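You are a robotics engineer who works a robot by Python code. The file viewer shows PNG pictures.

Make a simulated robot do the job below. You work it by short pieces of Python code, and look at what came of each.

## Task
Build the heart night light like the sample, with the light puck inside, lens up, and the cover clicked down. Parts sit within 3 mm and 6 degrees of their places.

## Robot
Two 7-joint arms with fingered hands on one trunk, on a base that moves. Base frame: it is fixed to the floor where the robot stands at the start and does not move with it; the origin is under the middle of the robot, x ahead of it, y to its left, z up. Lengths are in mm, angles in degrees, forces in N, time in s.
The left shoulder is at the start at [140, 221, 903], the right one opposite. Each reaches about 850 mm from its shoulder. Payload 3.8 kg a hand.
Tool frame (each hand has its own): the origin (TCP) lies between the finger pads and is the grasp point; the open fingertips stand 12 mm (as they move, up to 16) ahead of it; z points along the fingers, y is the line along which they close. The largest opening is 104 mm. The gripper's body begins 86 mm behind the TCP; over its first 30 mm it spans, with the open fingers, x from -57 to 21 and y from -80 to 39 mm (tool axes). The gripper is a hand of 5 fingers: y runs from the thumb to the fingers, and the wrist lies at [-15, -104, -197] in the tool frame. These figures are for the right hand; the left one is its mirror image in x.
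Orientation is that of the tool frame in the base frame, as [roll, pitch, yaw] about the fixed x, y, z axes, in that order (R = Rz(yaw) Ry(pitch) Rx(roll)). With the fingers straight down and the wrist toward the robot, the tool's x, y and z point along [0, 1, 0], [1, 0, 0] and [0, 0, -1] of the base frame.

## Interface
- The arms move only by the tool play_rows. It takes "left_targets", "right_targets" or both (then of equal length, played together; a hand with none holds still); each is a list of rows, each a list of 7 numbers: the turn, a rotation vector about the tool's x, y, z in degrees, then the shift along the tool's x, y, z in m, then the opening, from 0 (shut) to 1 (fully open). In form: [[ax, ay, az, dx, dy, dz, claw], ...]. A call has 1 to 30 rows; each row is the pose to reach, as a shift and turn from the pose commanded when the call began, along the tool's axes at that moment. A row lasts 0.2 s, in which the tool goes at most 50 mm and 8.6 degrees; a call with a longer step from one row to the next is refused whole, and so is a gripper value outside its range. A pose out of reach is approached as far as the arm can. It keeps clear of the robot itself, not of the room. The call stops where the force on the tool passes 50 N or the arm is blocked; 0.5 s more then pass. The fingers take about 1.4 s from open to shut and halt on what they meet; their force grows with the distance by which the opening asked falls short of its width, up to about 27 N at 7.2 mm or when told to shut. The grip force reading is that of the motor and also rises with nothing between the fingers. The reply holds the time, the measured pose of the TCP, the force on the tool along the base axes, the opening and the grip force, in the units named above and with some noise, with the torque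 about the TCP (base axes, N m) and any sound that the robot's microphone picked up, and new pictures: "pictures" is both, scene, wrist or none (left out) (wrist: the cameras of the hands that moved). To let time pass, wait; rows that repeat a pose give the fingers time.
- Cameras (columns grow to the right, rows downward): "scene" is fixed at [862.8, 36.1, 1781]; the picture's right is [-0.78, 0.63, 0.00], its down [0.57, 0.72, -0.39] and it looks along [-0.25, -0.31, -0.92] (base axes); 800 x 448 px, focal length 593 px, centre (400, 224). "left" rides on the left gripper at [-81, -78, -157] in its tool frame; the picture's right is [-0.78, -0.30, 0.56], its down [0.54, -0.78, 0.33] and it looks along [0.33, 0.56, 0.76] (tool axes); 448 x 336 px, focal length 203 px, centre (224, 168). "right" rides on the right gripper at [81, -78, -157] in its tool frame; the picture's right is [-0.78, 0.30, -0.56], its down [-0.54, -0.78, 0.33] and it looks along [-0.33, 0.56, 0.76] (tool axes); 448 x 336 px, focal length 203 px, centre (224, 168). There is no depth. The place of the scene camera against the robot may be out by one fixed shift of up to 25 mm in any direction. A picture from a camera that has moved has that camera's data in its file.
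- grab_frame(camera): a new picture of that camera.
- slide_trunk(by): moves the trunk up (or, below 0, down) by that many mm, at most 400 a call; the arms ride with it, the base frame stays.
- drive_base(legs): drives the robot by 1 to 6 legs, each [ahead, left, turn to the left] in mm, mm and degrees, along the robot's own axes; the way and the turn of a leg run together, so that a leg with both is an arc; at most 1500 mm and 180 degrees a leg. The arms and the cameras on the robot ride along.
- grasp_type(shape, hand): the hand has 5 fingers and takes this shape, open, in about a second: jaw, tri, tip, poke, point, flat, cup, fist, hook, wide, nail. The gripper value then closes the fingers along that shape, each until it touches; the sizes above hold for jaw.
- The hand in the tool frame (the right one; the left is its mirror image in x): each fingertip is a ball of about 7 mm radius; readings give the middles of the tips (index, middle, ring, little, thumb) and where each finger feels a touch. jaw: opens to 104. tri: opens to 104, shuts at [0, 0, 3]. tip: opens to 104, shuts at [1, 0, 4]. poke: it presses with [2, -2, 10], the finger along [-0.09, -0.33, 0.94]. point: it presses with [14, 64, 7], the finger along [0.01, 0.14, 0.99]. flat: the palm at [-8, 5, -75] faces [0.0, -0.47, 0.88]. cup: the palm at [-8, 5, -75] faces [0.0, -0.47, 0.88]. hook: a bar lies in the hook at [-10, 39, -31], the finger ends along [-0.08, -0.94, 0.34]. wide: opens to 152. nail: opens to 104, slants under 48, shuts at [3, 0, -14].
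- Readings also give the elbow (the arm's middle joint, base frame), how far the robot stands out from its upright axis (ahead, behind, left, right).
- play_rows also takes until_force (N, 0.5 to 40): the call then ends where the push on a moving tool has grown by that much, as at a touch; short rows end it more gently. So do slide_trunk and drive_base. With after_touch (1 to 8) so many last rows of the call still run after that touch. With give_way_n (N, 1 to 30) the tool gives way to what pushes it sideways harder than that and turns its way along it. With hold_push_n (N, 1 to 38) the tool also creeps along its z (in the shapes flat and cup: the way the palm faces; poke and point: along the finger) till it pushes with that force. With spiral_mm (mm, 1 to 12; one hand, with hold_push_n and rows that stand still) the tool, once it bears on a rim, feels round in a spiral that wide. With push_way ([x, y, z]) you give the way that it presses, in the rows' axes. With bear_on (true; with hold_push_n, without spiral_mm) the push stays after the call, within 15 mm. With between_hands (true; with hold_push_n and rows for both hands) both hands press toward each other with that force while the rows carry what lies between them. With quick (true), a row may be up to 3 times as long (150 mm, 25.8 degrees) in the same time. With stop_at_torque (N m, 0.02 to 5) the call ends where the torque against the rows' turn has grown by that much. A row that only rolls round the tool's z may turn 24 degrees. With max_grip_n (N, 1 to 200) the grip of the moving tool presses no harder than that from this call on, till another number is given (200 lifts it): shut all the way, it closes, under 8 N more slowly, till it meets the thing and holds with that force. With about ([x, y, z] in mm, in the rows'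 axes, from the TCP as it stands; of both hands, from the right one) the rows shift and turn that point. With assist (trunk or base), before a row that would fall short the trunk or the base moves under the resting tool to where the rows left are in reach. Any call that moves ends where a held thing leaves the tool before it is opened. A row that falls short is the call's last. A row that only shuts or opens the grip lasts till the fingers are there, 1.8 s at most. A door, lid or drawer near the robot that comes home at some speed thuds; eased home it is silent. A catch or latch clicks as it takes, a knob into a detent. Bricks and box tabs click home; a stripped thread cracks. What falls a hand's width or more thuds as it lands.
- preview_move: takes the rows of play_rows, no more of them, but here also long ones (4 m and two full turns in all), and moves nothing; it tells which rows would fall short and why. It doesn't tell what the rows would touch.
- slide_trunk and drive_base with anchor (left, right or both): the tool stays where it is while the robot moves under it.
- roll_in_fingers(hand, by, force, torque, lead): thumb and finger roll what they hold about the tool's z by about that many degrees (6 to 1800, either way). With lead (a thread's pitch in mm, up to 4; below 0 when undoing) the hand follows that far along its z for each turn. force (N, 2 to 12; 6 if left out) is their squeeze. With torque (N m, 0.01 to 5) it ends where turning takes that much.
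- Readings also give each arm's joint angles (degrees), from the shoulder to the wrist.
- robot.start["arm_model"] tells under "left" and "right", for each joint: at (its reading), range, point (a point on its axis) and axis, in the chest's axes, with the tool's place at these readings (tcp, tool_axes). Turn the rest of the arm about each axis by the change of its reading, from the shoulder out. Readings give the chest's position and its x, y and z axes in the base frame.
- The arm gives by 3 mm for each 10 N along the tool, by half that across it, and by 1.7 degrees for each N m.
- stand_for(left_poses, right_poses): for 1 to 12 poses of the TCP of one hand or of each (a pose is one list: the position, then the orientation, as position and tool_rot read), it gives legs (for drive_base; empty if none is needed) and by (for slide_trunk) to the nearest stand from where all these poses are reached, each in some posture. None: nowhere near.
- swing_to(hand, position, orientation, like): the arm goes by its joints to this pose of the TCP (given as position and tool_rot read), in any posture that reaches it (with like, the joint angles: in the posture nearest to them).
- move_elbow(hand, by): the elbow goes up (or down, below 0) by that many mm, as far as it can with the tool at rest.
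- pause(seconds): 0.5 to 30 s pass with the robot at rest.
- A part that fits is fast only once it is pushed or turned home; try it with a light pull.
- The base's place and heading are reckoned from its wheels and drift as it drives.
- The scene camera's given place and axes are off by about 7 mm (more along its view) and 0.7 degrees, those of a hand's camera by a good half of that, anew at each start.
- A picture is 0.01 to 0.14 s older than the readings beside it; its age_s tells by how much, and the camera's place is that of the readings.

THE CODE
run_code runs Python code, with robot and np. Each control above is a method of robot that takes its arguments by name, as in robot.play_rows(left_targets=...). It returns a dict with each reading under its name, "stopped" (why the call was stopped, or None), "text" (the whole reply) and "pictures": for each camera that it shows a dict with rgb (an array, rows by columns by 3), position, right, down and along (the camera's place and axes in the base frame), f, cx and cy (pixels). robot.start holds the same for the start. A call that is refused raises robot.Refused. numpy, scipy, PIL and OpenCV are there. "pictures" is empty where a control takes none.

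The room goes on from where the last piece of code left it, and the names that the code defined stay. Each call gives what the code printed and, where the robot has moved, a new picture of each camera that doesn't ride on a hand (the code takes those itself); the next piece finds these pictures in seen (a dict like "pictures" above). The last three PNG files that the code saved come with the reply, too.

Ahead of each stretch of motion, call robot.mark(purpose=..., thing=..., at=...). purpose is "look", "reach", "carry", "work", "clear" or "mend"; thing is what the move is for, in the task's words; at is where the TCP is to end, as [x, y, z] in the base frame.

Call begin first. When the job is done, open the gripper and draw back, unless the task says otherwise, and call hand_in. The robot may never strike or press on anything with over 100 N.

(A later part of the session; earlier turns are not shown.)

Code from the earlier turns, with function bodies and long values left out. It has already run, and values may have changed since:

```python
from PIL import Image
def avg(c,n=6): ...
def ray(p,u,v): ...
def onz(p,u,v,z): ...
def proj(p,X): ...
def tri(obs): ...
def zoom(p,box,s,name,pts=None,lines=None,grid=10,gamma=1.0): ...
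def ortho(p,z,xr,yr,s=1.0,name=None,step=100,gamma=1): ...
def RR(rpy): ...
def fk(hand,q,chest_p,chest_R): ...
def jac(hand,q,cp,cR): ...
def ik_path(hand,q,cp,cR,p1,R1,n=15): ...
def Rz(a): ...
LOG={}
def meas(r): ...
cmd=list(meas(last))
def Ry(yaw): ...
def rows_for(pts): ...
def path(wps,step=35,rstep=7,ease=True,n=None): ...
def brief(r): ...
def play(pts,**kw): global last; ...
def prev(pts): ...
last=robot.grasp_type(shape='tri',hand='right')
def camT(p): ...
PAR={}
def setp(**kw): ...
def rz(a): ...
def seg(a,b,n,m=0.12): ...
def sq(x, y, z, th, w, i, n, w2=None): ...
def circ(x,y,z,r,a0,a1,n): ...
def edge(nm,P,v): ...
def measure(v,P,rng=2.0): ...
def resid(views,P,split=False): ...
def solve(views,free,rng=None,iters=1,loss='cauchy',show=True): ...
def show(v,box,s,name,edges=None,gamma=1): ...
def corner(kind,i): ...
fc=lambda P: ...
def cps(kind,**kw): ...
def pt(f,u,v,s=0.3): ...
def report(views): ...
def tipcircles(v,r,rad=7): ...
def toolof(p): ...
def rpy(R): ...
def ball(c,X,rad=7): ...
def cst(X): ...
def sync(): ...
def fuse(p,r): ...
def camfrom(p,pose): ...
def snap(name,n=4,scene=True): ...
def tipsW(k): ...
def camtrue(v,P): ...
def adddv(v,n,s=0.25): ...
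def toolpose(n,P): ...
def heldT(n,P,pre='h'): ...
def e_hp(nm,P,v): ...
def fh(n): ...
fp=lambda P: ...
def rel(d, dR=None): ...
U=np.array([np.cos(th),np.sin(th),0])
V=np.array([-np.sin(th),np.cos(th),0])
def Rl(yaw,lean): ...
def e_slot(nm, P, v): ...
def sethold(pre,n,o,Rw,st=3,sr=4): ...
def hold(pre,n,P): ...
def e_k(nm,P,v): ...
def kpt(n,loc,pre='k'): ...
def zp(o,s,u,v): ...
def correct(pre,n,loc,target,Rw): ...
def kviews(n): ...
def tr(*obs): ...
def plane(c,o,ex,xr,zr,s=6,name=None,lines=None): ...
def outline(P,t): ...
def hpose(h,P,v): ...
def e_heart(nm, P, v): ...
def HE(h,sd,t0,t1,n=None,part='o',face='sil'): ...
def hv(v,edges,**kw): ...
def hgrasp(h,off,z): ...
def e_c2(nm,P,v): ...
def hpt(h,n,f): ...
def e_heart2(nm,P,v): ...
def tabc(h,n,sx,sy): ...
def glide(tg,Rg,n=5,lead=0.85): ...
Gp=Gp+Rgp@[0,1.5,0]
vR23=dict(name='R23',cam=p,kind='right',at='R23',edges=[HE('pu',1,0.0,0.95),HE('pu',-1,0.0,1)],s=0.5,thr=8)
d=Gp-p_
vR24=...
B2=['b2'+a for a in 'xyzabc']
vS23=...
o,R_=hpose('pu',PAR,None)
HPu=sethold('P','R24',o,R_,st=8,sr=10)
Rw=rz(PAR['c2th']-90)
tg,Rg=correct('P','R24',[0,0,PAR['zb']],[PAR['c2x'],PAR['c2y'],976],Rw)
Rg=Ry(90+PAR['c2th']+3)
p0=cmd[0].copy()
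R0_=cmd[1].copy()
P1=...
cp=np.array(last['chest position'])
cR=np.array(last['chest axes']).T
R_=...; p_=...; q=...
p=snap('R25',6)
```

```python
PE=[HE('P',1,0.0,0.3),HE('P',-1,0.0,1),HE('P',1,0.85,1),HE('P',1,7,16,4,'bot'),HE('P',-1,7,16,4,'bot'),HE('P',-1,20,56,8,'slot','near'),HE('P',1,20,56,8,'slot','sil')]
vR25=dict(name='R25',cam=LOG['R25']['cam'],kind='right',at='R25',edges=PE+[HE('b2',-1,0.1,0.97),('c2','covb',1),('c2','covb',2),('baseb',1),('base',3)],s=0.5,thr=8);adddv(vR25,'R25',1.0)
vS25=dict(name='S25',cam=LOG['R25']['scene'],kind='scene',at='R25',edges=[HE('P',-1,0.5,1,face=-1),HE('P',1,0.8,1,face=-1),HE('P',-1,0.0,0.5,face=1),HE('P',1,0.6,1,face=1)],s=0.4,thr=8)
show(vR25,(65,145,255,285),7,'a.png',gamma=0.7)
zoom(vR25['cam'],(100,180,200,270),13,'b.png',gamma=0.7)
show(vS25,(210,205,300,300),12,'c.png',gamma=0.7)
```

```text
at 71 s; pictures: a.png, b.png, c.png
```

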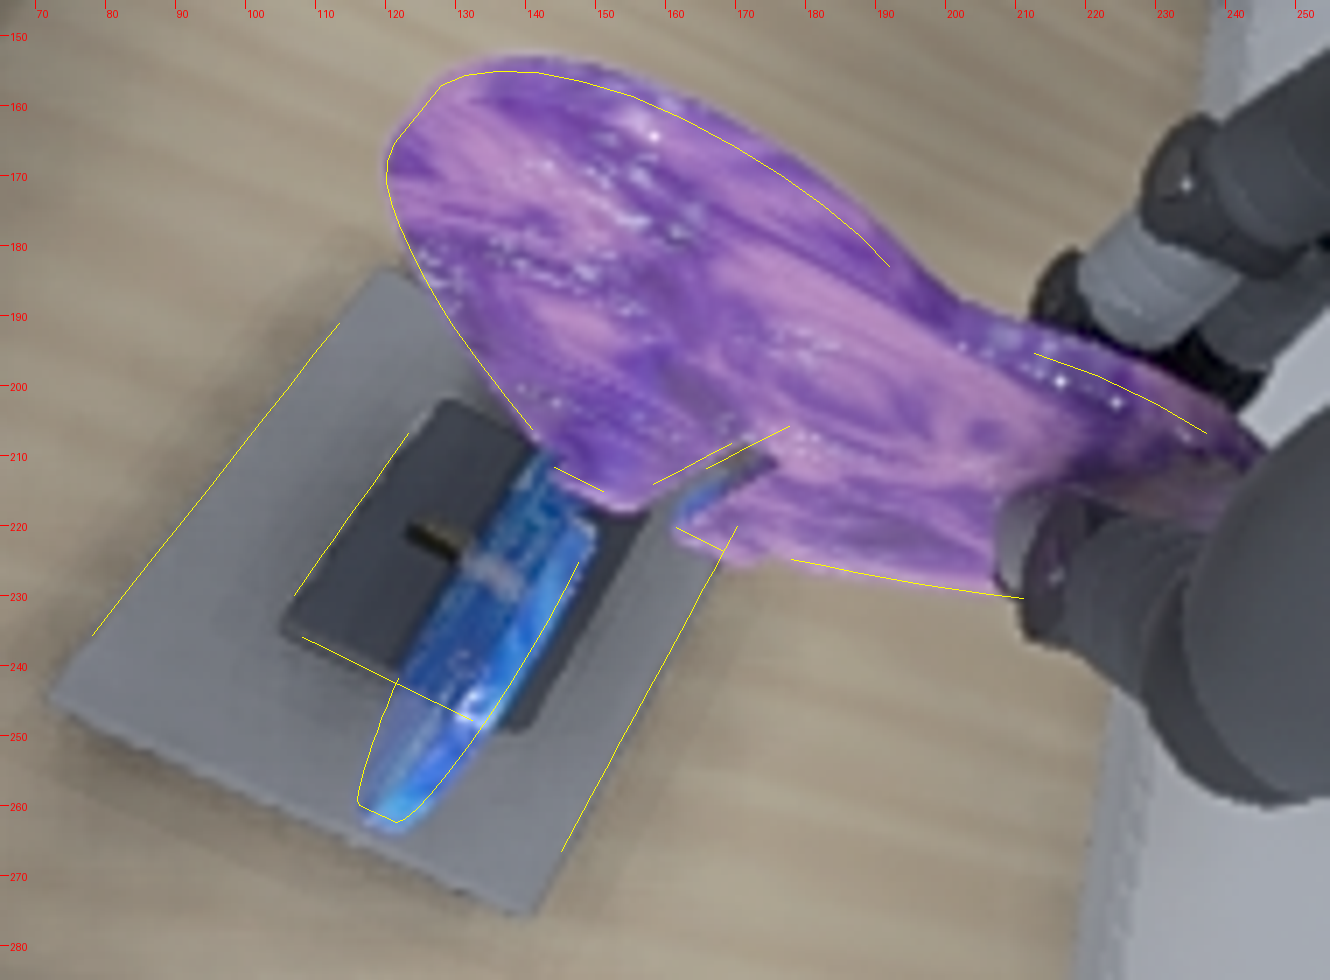

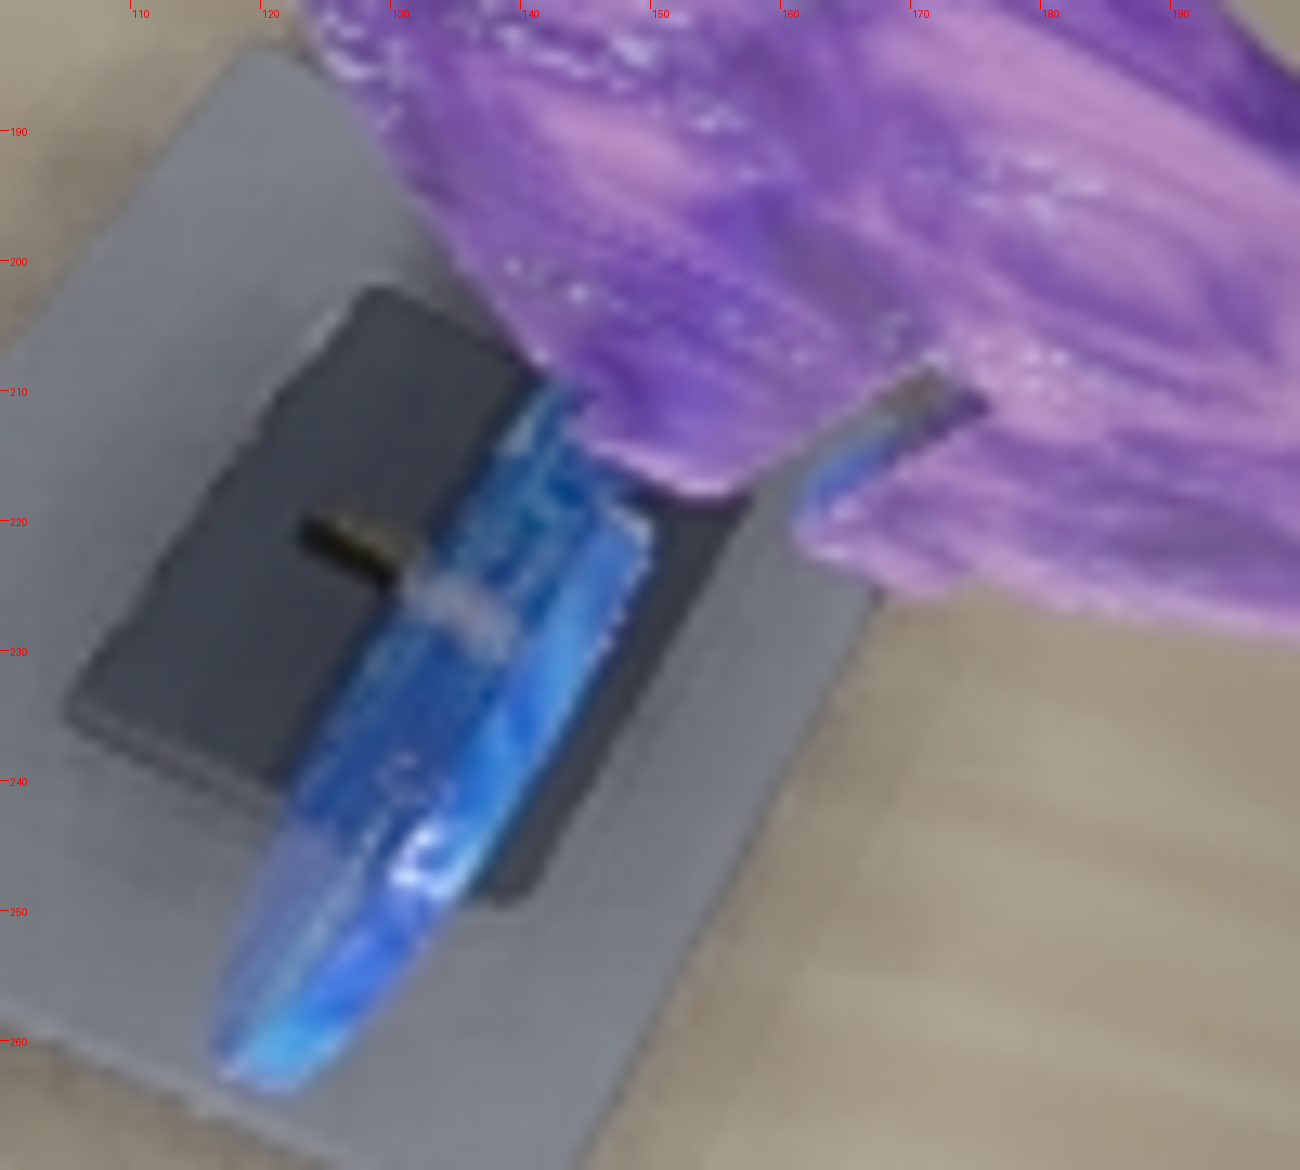

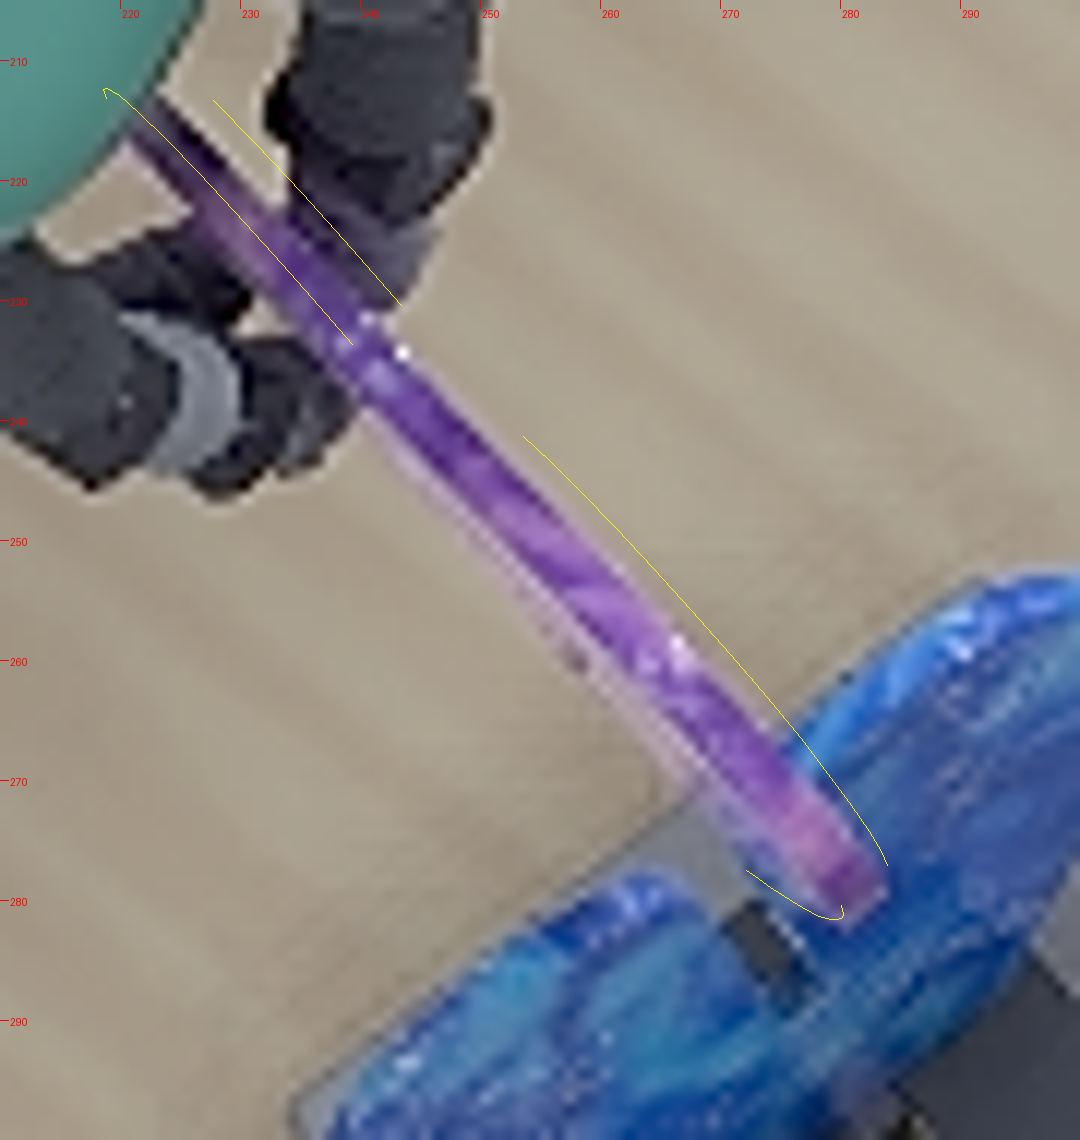

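```python
setp(hszP=(60,2))
o1=(100,180)
def ppts(n): return [(tabc('P',n,-1,-1),zp(o1,13,583,445),0.7),(tabc('P',n,1,-1),zp(o1,13,925,595),0.7),
 (hpt('P',n,lambda P:(-P['hsw'],-P['tk'],P['hszP'])),zp(o1,13,925,368),0.5),(hpt('P',n,lambda P:(P['hsw'],-P['tk'],P['hszP'])),zp(o1,13,992,408),0.5)]
vR25['pts']=ppts('R25')
vS25['edges']=[HE('P',-1,0.6,1,face=-1),HE('P',1,0.8,1,face=-1),HE('P',-1,0.68,1,face=1),HE('P',1,0.8,1,face=1)]
vR25['edges']=[HE('P',1,0.0,0.25),HE('P',-1,0.0,1),HE('P',1,0.88,1,4),HE('P',1,8,16,4,'bot'),HE('P',-1,8,16,4,'bot'),HE('P',-1,25,56,8,'slot','near'),HE('b2',-1,0.15,0.97),('c2','cov',1),('c2','cov',3),('baseb',1),('base',3)]
vR25['mask']=lambda uv:~((uv[:,0]>140)&(uv[:,0]<175)&(uv[:,1]>216.5)&(uv[:,1]<222)&(uv[:,0]>154))
PAR['Pa']=-1.6;PAR['Py']=-3.5;PAR['R25_x']=0.5;PAR['R25_y']=1.0
for v in(vR25,vS25): v['_f']={}
D25=['R25_x','R25_y','R25_z']
solve([vR25,vS25],HPu+D25,rng=2,iters=4)
for v in(vR25,vS25): v['_f']={}
vS25b=dict(vS23,name='S25b',cam=LOG['R25']['scene'],_f={},edges=[HE('b2',1,0.05,0.97),HE('b2',-1,0.05,0.75),HE('b2',1,70,100,6,'slot')])
solve([vR25,vS25,vS23],HPu+D25+B2+['hszP'],rng=1.3,iters=3);report([vR25,vS25])
o,R_=hold('P','R25',PAR);print('bottom',o+R_[:,2]*PAR['zb'],'slot end',o+R_[:,2]*60,rpy(R_))
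ob,Rb=hpose('b2',PAR,None);print('blue mouth',ob+Rb[:,2]*112,'slot end',ob+Rb[:,2]*60,rpy(Rb))
show(vR25,(65,145,255,285),7,'a.png',gamma=0.7)
show(vS25,(210,205,300,300),12,'c.png',gamma=0.7,edges=vS25['edges']+[HE('P',-1,0,0.5,face=1),HE('P',1,-17,17,5,'bot',1)])
```

```text
Px=27.70±0.38  Py=-5.53±0.21  Pz=94.21±0.67  Pa=-2.27±0.15  Pb=-1.59±0.29  Pc=0.74±0.15  R25_x=0.96±0.40  R25_y=0.42±0.17  R25_z=-0.82±0.81
Px=27.59±0.37  Py=-5.46±0.19  Pz=94.64±0.57  Pa=-2.35±0.13  Pb=-1.67±0.28  Pc=0.71±0.14  R25_x=0.70±0.33  R25_y=0.12±0.18  R25_z=-0.40±0.80  b2x=836.35±0.42  b2y=-287.48±0.29  b2z=838.46±0.86  b2a=-0.04±0.17  b2b=0.17±0.29  b2c=2.54±0.18  hszP=57.61±0.94
R25 HPo10.00.257sil:+0.09/0.26(7); HPo-10.0128sil:+0.02/0.33(27); HPo10.8814sil:-0.02/0.09(4); HPbot18164sil:+0.15/0.15(4); HPbot-18164sil:+0.12/0.10(4); HPslot-125568near:+0.03/0.14(8); Hb2o-10.150.9722sil:-0.06/0.26(22); c2cov1:-0.37/0.32(10); c2cov3:+0.13/0.07(9); baseb1:+0.02/0.32(10); base3:-0.53/0.50(10)
S25 HPo-10.6111-1:+0.18/0.29(11); HPo10.815-1:+0.06/0.23(4); HPo-10.68181:-0.09/0.10(8); HPo10.8151:+0.04/0.49(5)
bottom [ 832.78 -292.79  977.11] slot end [ 835.06 -290.44 1033.96] [ -2.53  -2.11 -84.01]
blue mouth [ 836.68 -287.38  950.46] slot end [ 836.53 -287.43  898.46] [-0.04  0.17  2.54]
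at 71 s; pictures: a.png, c.png
```

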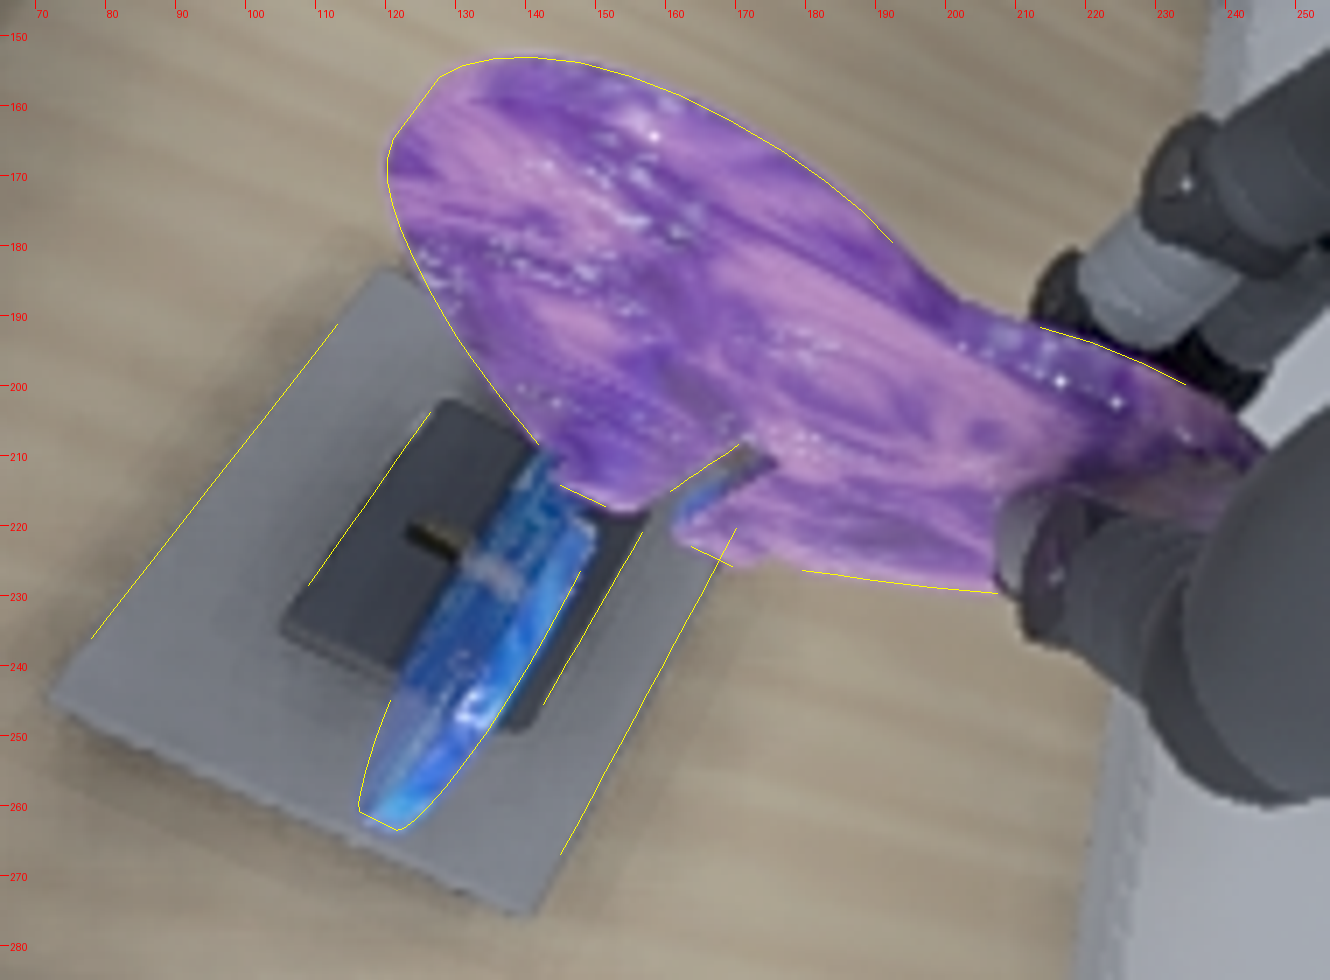

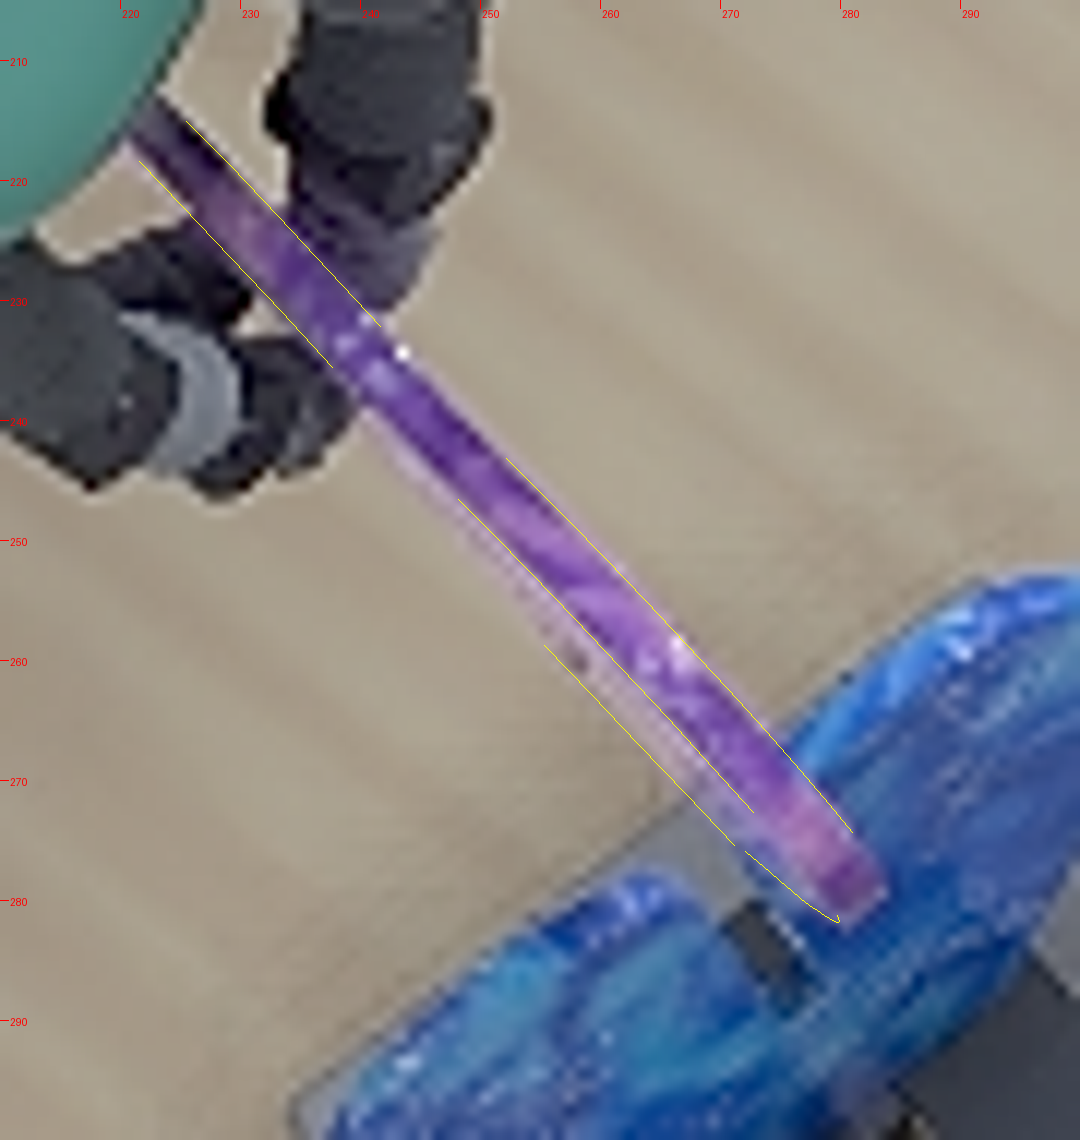

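```python
Rw=rz(PAR['c2th']+0.1-90)
tg,Rg=correct('P','R25',[0,0,PAR['zb']],[836.55,-287.4,957],Rw);print(tg,rpy(Rg))
r=play(glide(tg,Rg,6,0.95))
p=snap('R26',6)
def pviews(n,prevn):
    vR=dict(vR25,name=n,cam=LOG[n]['cam'],at=n,pts=[],_f={},m=[]);adddv(vR,n,1.0)
    for a in 'xyz': PAR[n+'_'+a]=PAR[prevn+'_'+a]
    vS_=dict(vS25,name='S'+n,cam=LOG[n]['scene'],at=n,pts=[],_f={},m=[])
    return vR,vS_
vR26,vS26=pviews('R26','R25')
show(vR26,(65,145,255,285),7,'a.png',gamma=0.7)
zoom(vR26['cam'],(120,185,200,265),14,'b.png',gamma=0.7)
show(vS26,(215,215,315,315),11,'c.png',gamma=0.7)
```

```text
[ 840.26 -317.8  1049.55] [177.49  -2.14  91.81]
t 72.7 stopped None
 pos [838.0, -318.3, 1049.8] rot [177.7, -2.0, 91.7] F [0.1, -0.3, -0.9] T [-0.03, -0.04, -0.03] w 1.1 g 14.7
 q [60.8, 95.5, -20.9, 116.1, 84.8, -78.8, 35.3] elbow uvz [ 316. -619. 1107.] chest [320.6, -18.3, 1085.5]
  right_fingertips: [[9.1, 6.3, 3.7], [-8.4, 5.4, 2.9], [-25.1, -4.2, -66.5], [-36.1, -4.8, -70.5], [-0.6, -9.2, 3.3]]
  right_touch: [[8.7, 2.3, 4.2], [-8.3, 2.3, 3.2], -, -, [0.5, -3.7, 3.5]]
  right joints allow a turn about the tool's z of: [40.0, -100.0]
 pose R26 [ 838.08 -318.43 1049.58] [177.65  -2.05  91.74]
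at 73 s; pictures: scene, a.png, b.png, c.png
```

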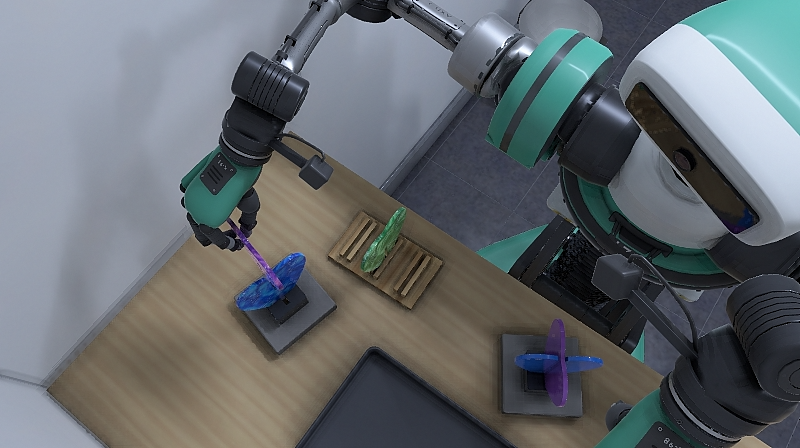

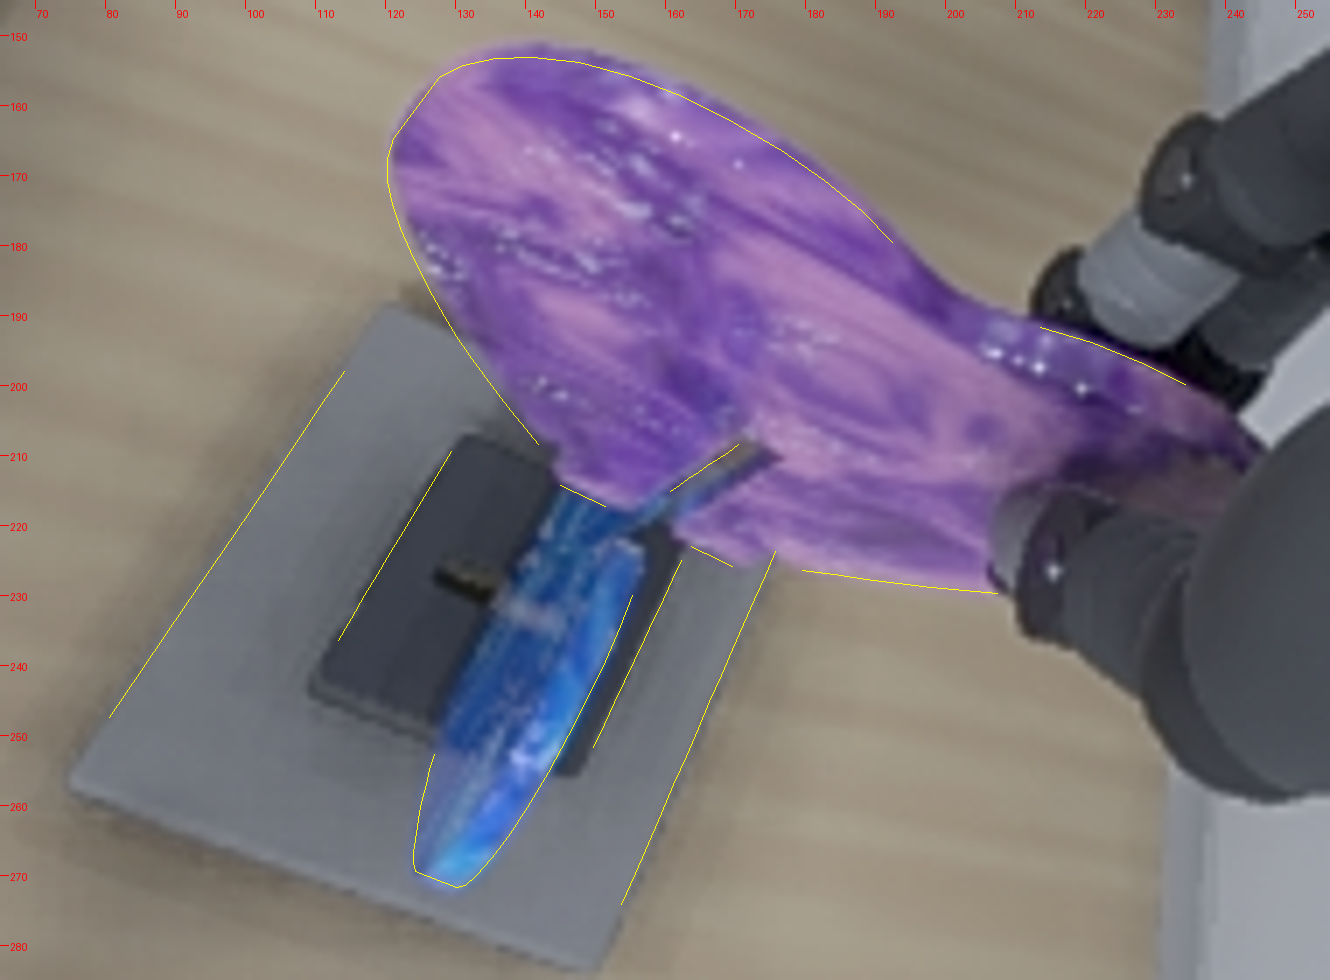

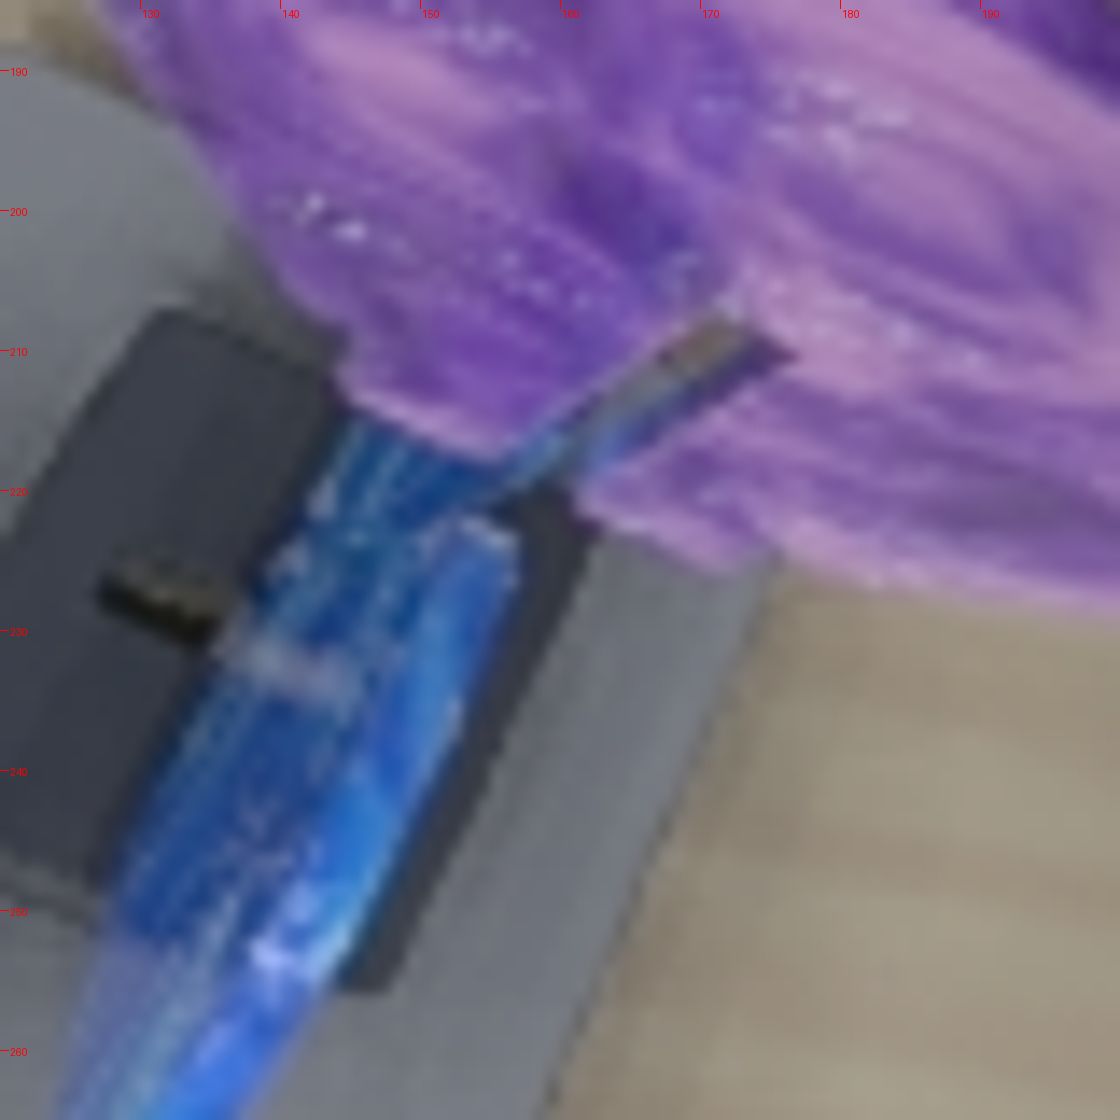

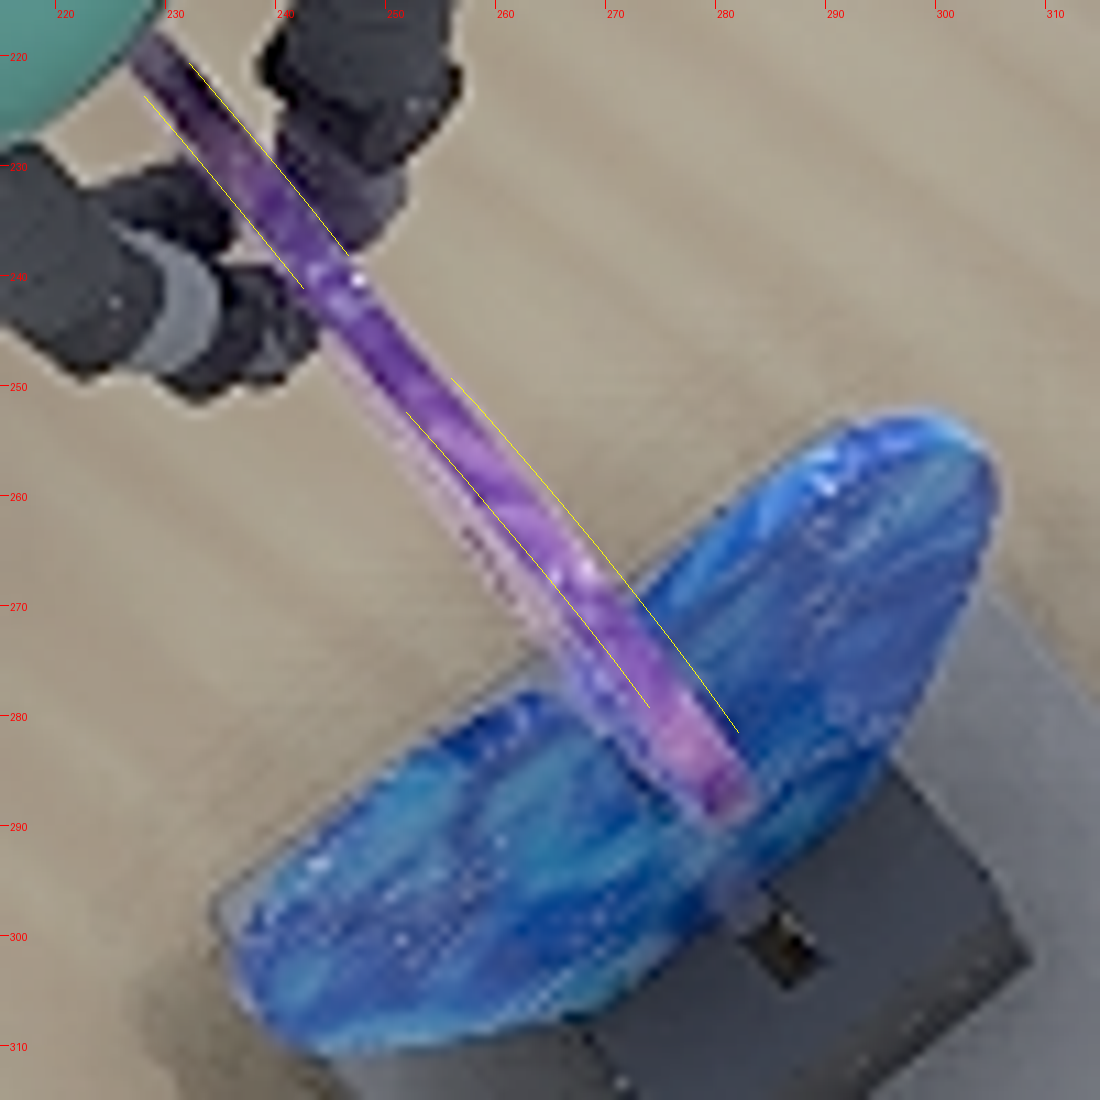

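```python
o1=(120,185)
vR26['pts']=[(tabc('P','R26',-1,-1),zp(o1,14,337,388),0.7),(tabc('P','R26',1,-1),zp(o1,14,722,577),0.7),
 (hpt('P','R26',lambda P:(-P['hsw'],-P['tk'],P['hszP'])),zp(o1,14,717,313),0.5),(hpt('P','R26',lambda P:(P['hsw'],-P['tk'],P['hszP'])),zp(o1,14,800,355),0.5)]
vR26['mask']=lambda uv:uv[:,0]>0
D26=['R26_x','R26_y','R26_z']
solve([vR26,vS26],HPu+D26,rng=2,iters=3)
solve([vR26,vS26],HPu+D26,rng=1.2,iters=2);report([vR26,vS26])
o,R_=hold('P','R26',PAR);print('bottom',o+R_[:,2]*PAR['zb'],'slot end',o+R_[:,2]*58,rpy(R_))
print('blue mouth',ob+Rb[:,2]*112,'slot end',ob+Rb[:,2]*60,rpy(Rb))
show(vR26,(65,145,255,285),7,'a.png',gamma=0.7)
show(vS26,(215,215,315,315),11,'c.png',gamma=0.7,edges=vS26['edges']+[HE('P',-1,0,0.5,face=1),HE('P',1,-17,17,5,'bot',1)])
```

```text
Px=27.76±0.35  Py=-4.80±0.20  Pz=94.63±0.51  Pa=-2.27±0.13  Pb=-1.75±0.28  Pc=-0.47±0.16  R26_x=0.71±0.28  R26_y=-0.12±0.15  R26_z=-0.51±0.74
Px=27.83±0.35  Py=-4.82±0.19  Pz=94.55±0.49  Pa=-2.28±0.13  Pb=-1.70±0.27  Pc=-0.47±0.15  R26_x=0.72±0.27  R26_y=-0.12±0.15  R26_z=-0.42±0.73
R26 HPo10.00.257sil:+0.07/0.30(7); HPo-10.0128sil:-0.01/0.29(25); HPo10.8814sil:-0.02/0.04(4); HPbot18164sil:+0.25/0.19(4); HPbot-18164sil:+0.21/0.04(4); HPslot-125568near:+0.01/0.12(8); Hb2o-10.150.9722sil:-0.02/0.18(21); c2cov1:-0.53/0.29(10); c2cov3:+0.03/0.11(10); baseb1:+0.07/0.14(10); base3:-0.08/0.22(9)
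SR26 HPo-10.6111-1:+0.07/0.27(11); HPo10.815-1:+0.20/0.34(4); HPo-10.68181:+0.09/0.33(6); HPo10.8151:+0.22/0.54(5)
bottom [ 836.92 -287.38  958.61] slot end [ 837.06 -287.27 1013.54] [ -0.14  -0.11 -88.56]
blue mouth [ 836.68 -287.38  950.46] slot end [ 836.53 -287.43  898.46] [-0.04  0.17  2.54]
at 73 s; pictures: a.png, c.png
```

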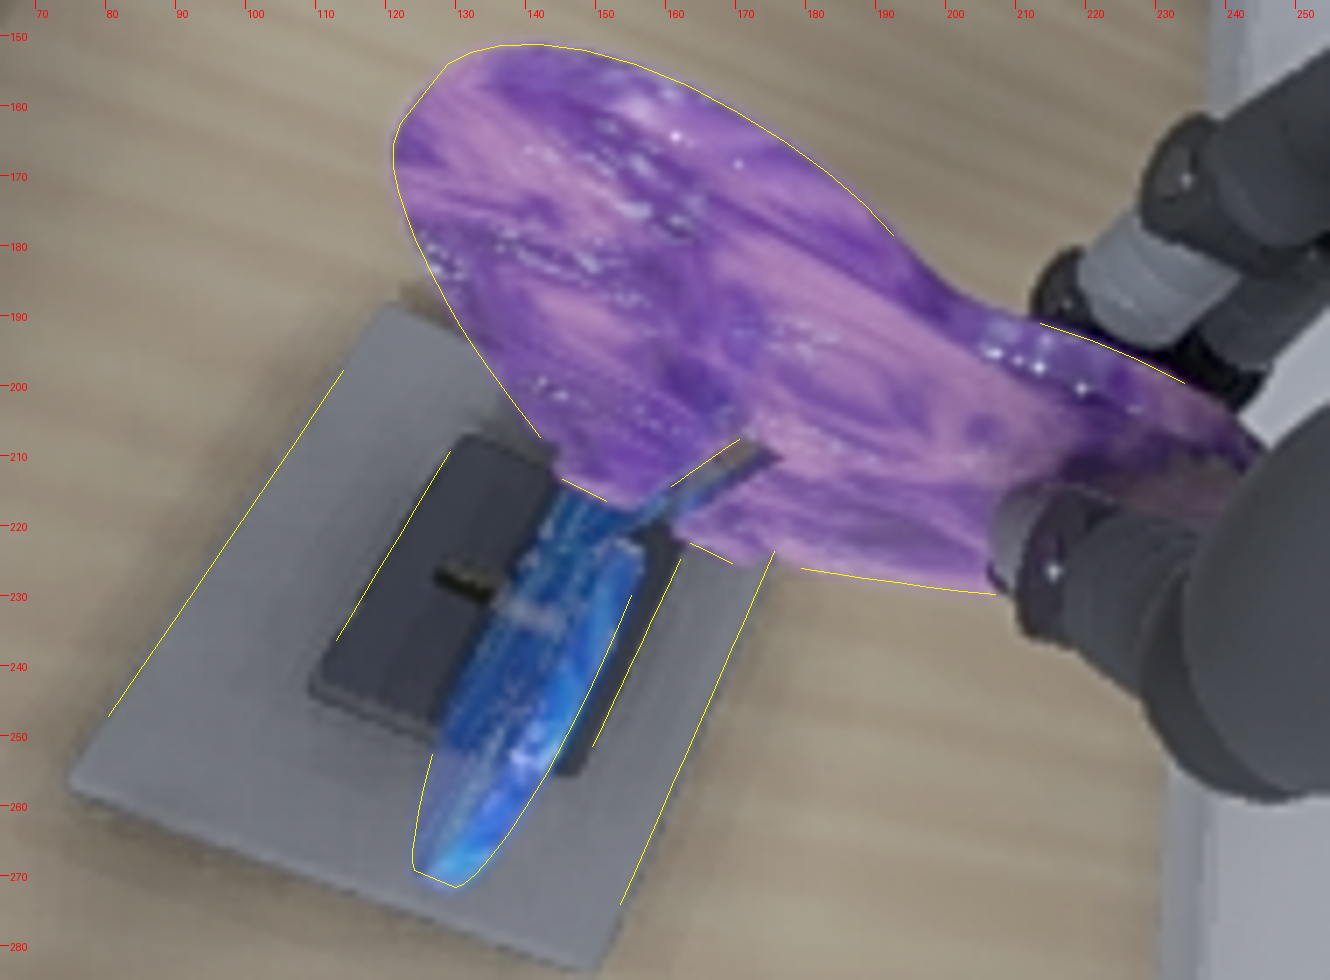

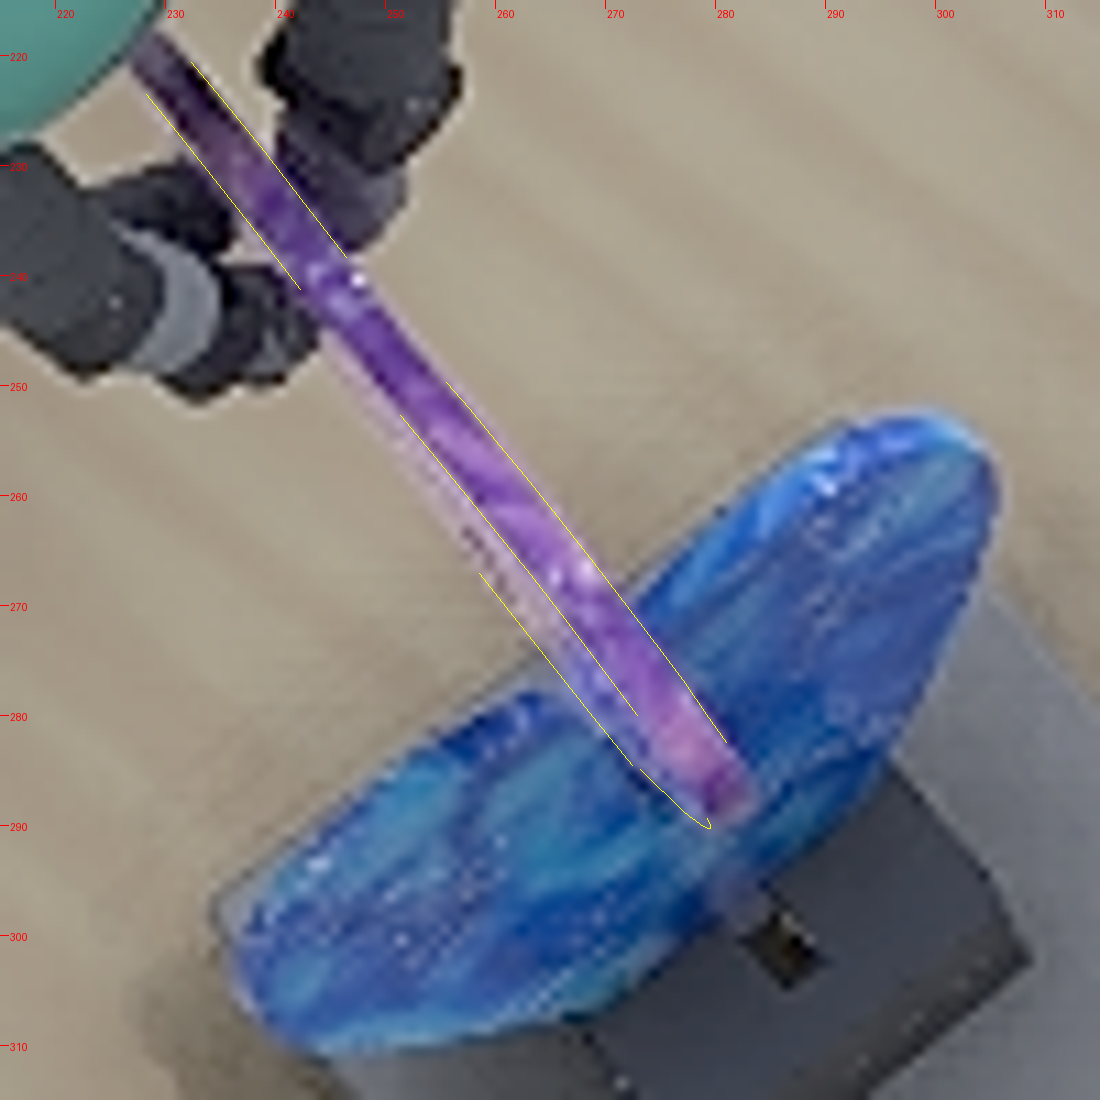

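```python
robot.mark(purpose='work',thing='purple heart',at=[839,-318,933])
tg,Rg=correct('P','R26',[0,0,PAR['zb']],[836.55,-287.4,956.5],Rw);print(tg,rpy(Rg))
dz=np.cumsum([0]+[2.2]*4+[3.8]*11+[1.6]*8+[2.5,3,3])
r=play([(tg-[0,0,z],Rg,0) for z in dz],until_force=2.5)
p=snap('R27',6);print('down',LOG['R26']['cam']['pose'][0]-p['pose'][0],dz[-1])
vR27,vS27=pviews('R27','R26');vR27['mask']=vR26['mask']
show(vR27,(65,135,255,295),7,'a.png',gamma=0.7)
show(vS27,(215,215,325,325),10,'c.png',gamma=0.7)
```

```text
[ 840.19 -317.96 1047.39] [177.35  -2.25  92.78]
t 78.5 stopped None
 pos [838.9, -317.0, 973.8] rot [177.5, -2.2, 92.6] F [-0.2, 0.2, -0.4] T [-0.02, 0.01, 0.0] w 1.3 g 14.6
 q [61.2, 103.7, -37.5, 121.9, 82.4, -61.1, 38.5] elbow uvz [ 290. -613. 1133.] chest [319.2, -16.4, 1086.3]
  right_fingertips: [[7.9, 6.4, 4.7], [-9.0, 7.3, 3.8], [-25.1, -4.2, -66.5], [-36.1, -4.8, -70.5], [-0.6, -9.2, 3.3]]
  right_touch: [[8.0, 1.6, 4.6], [-8.6, 2.0, 3.0], -, -, [0.2, -4.5, 3.0]]
  right joints allow a turn about the tool's z of: [50.0, -120.0]
 pose R27 [ 839.07 -317.13  973.9 ] [177.43  -2.27  92.59]
down [-0.99 -1.3  75.68] 71.9
at 79 s; pictures: scene, a.png, c.png
```

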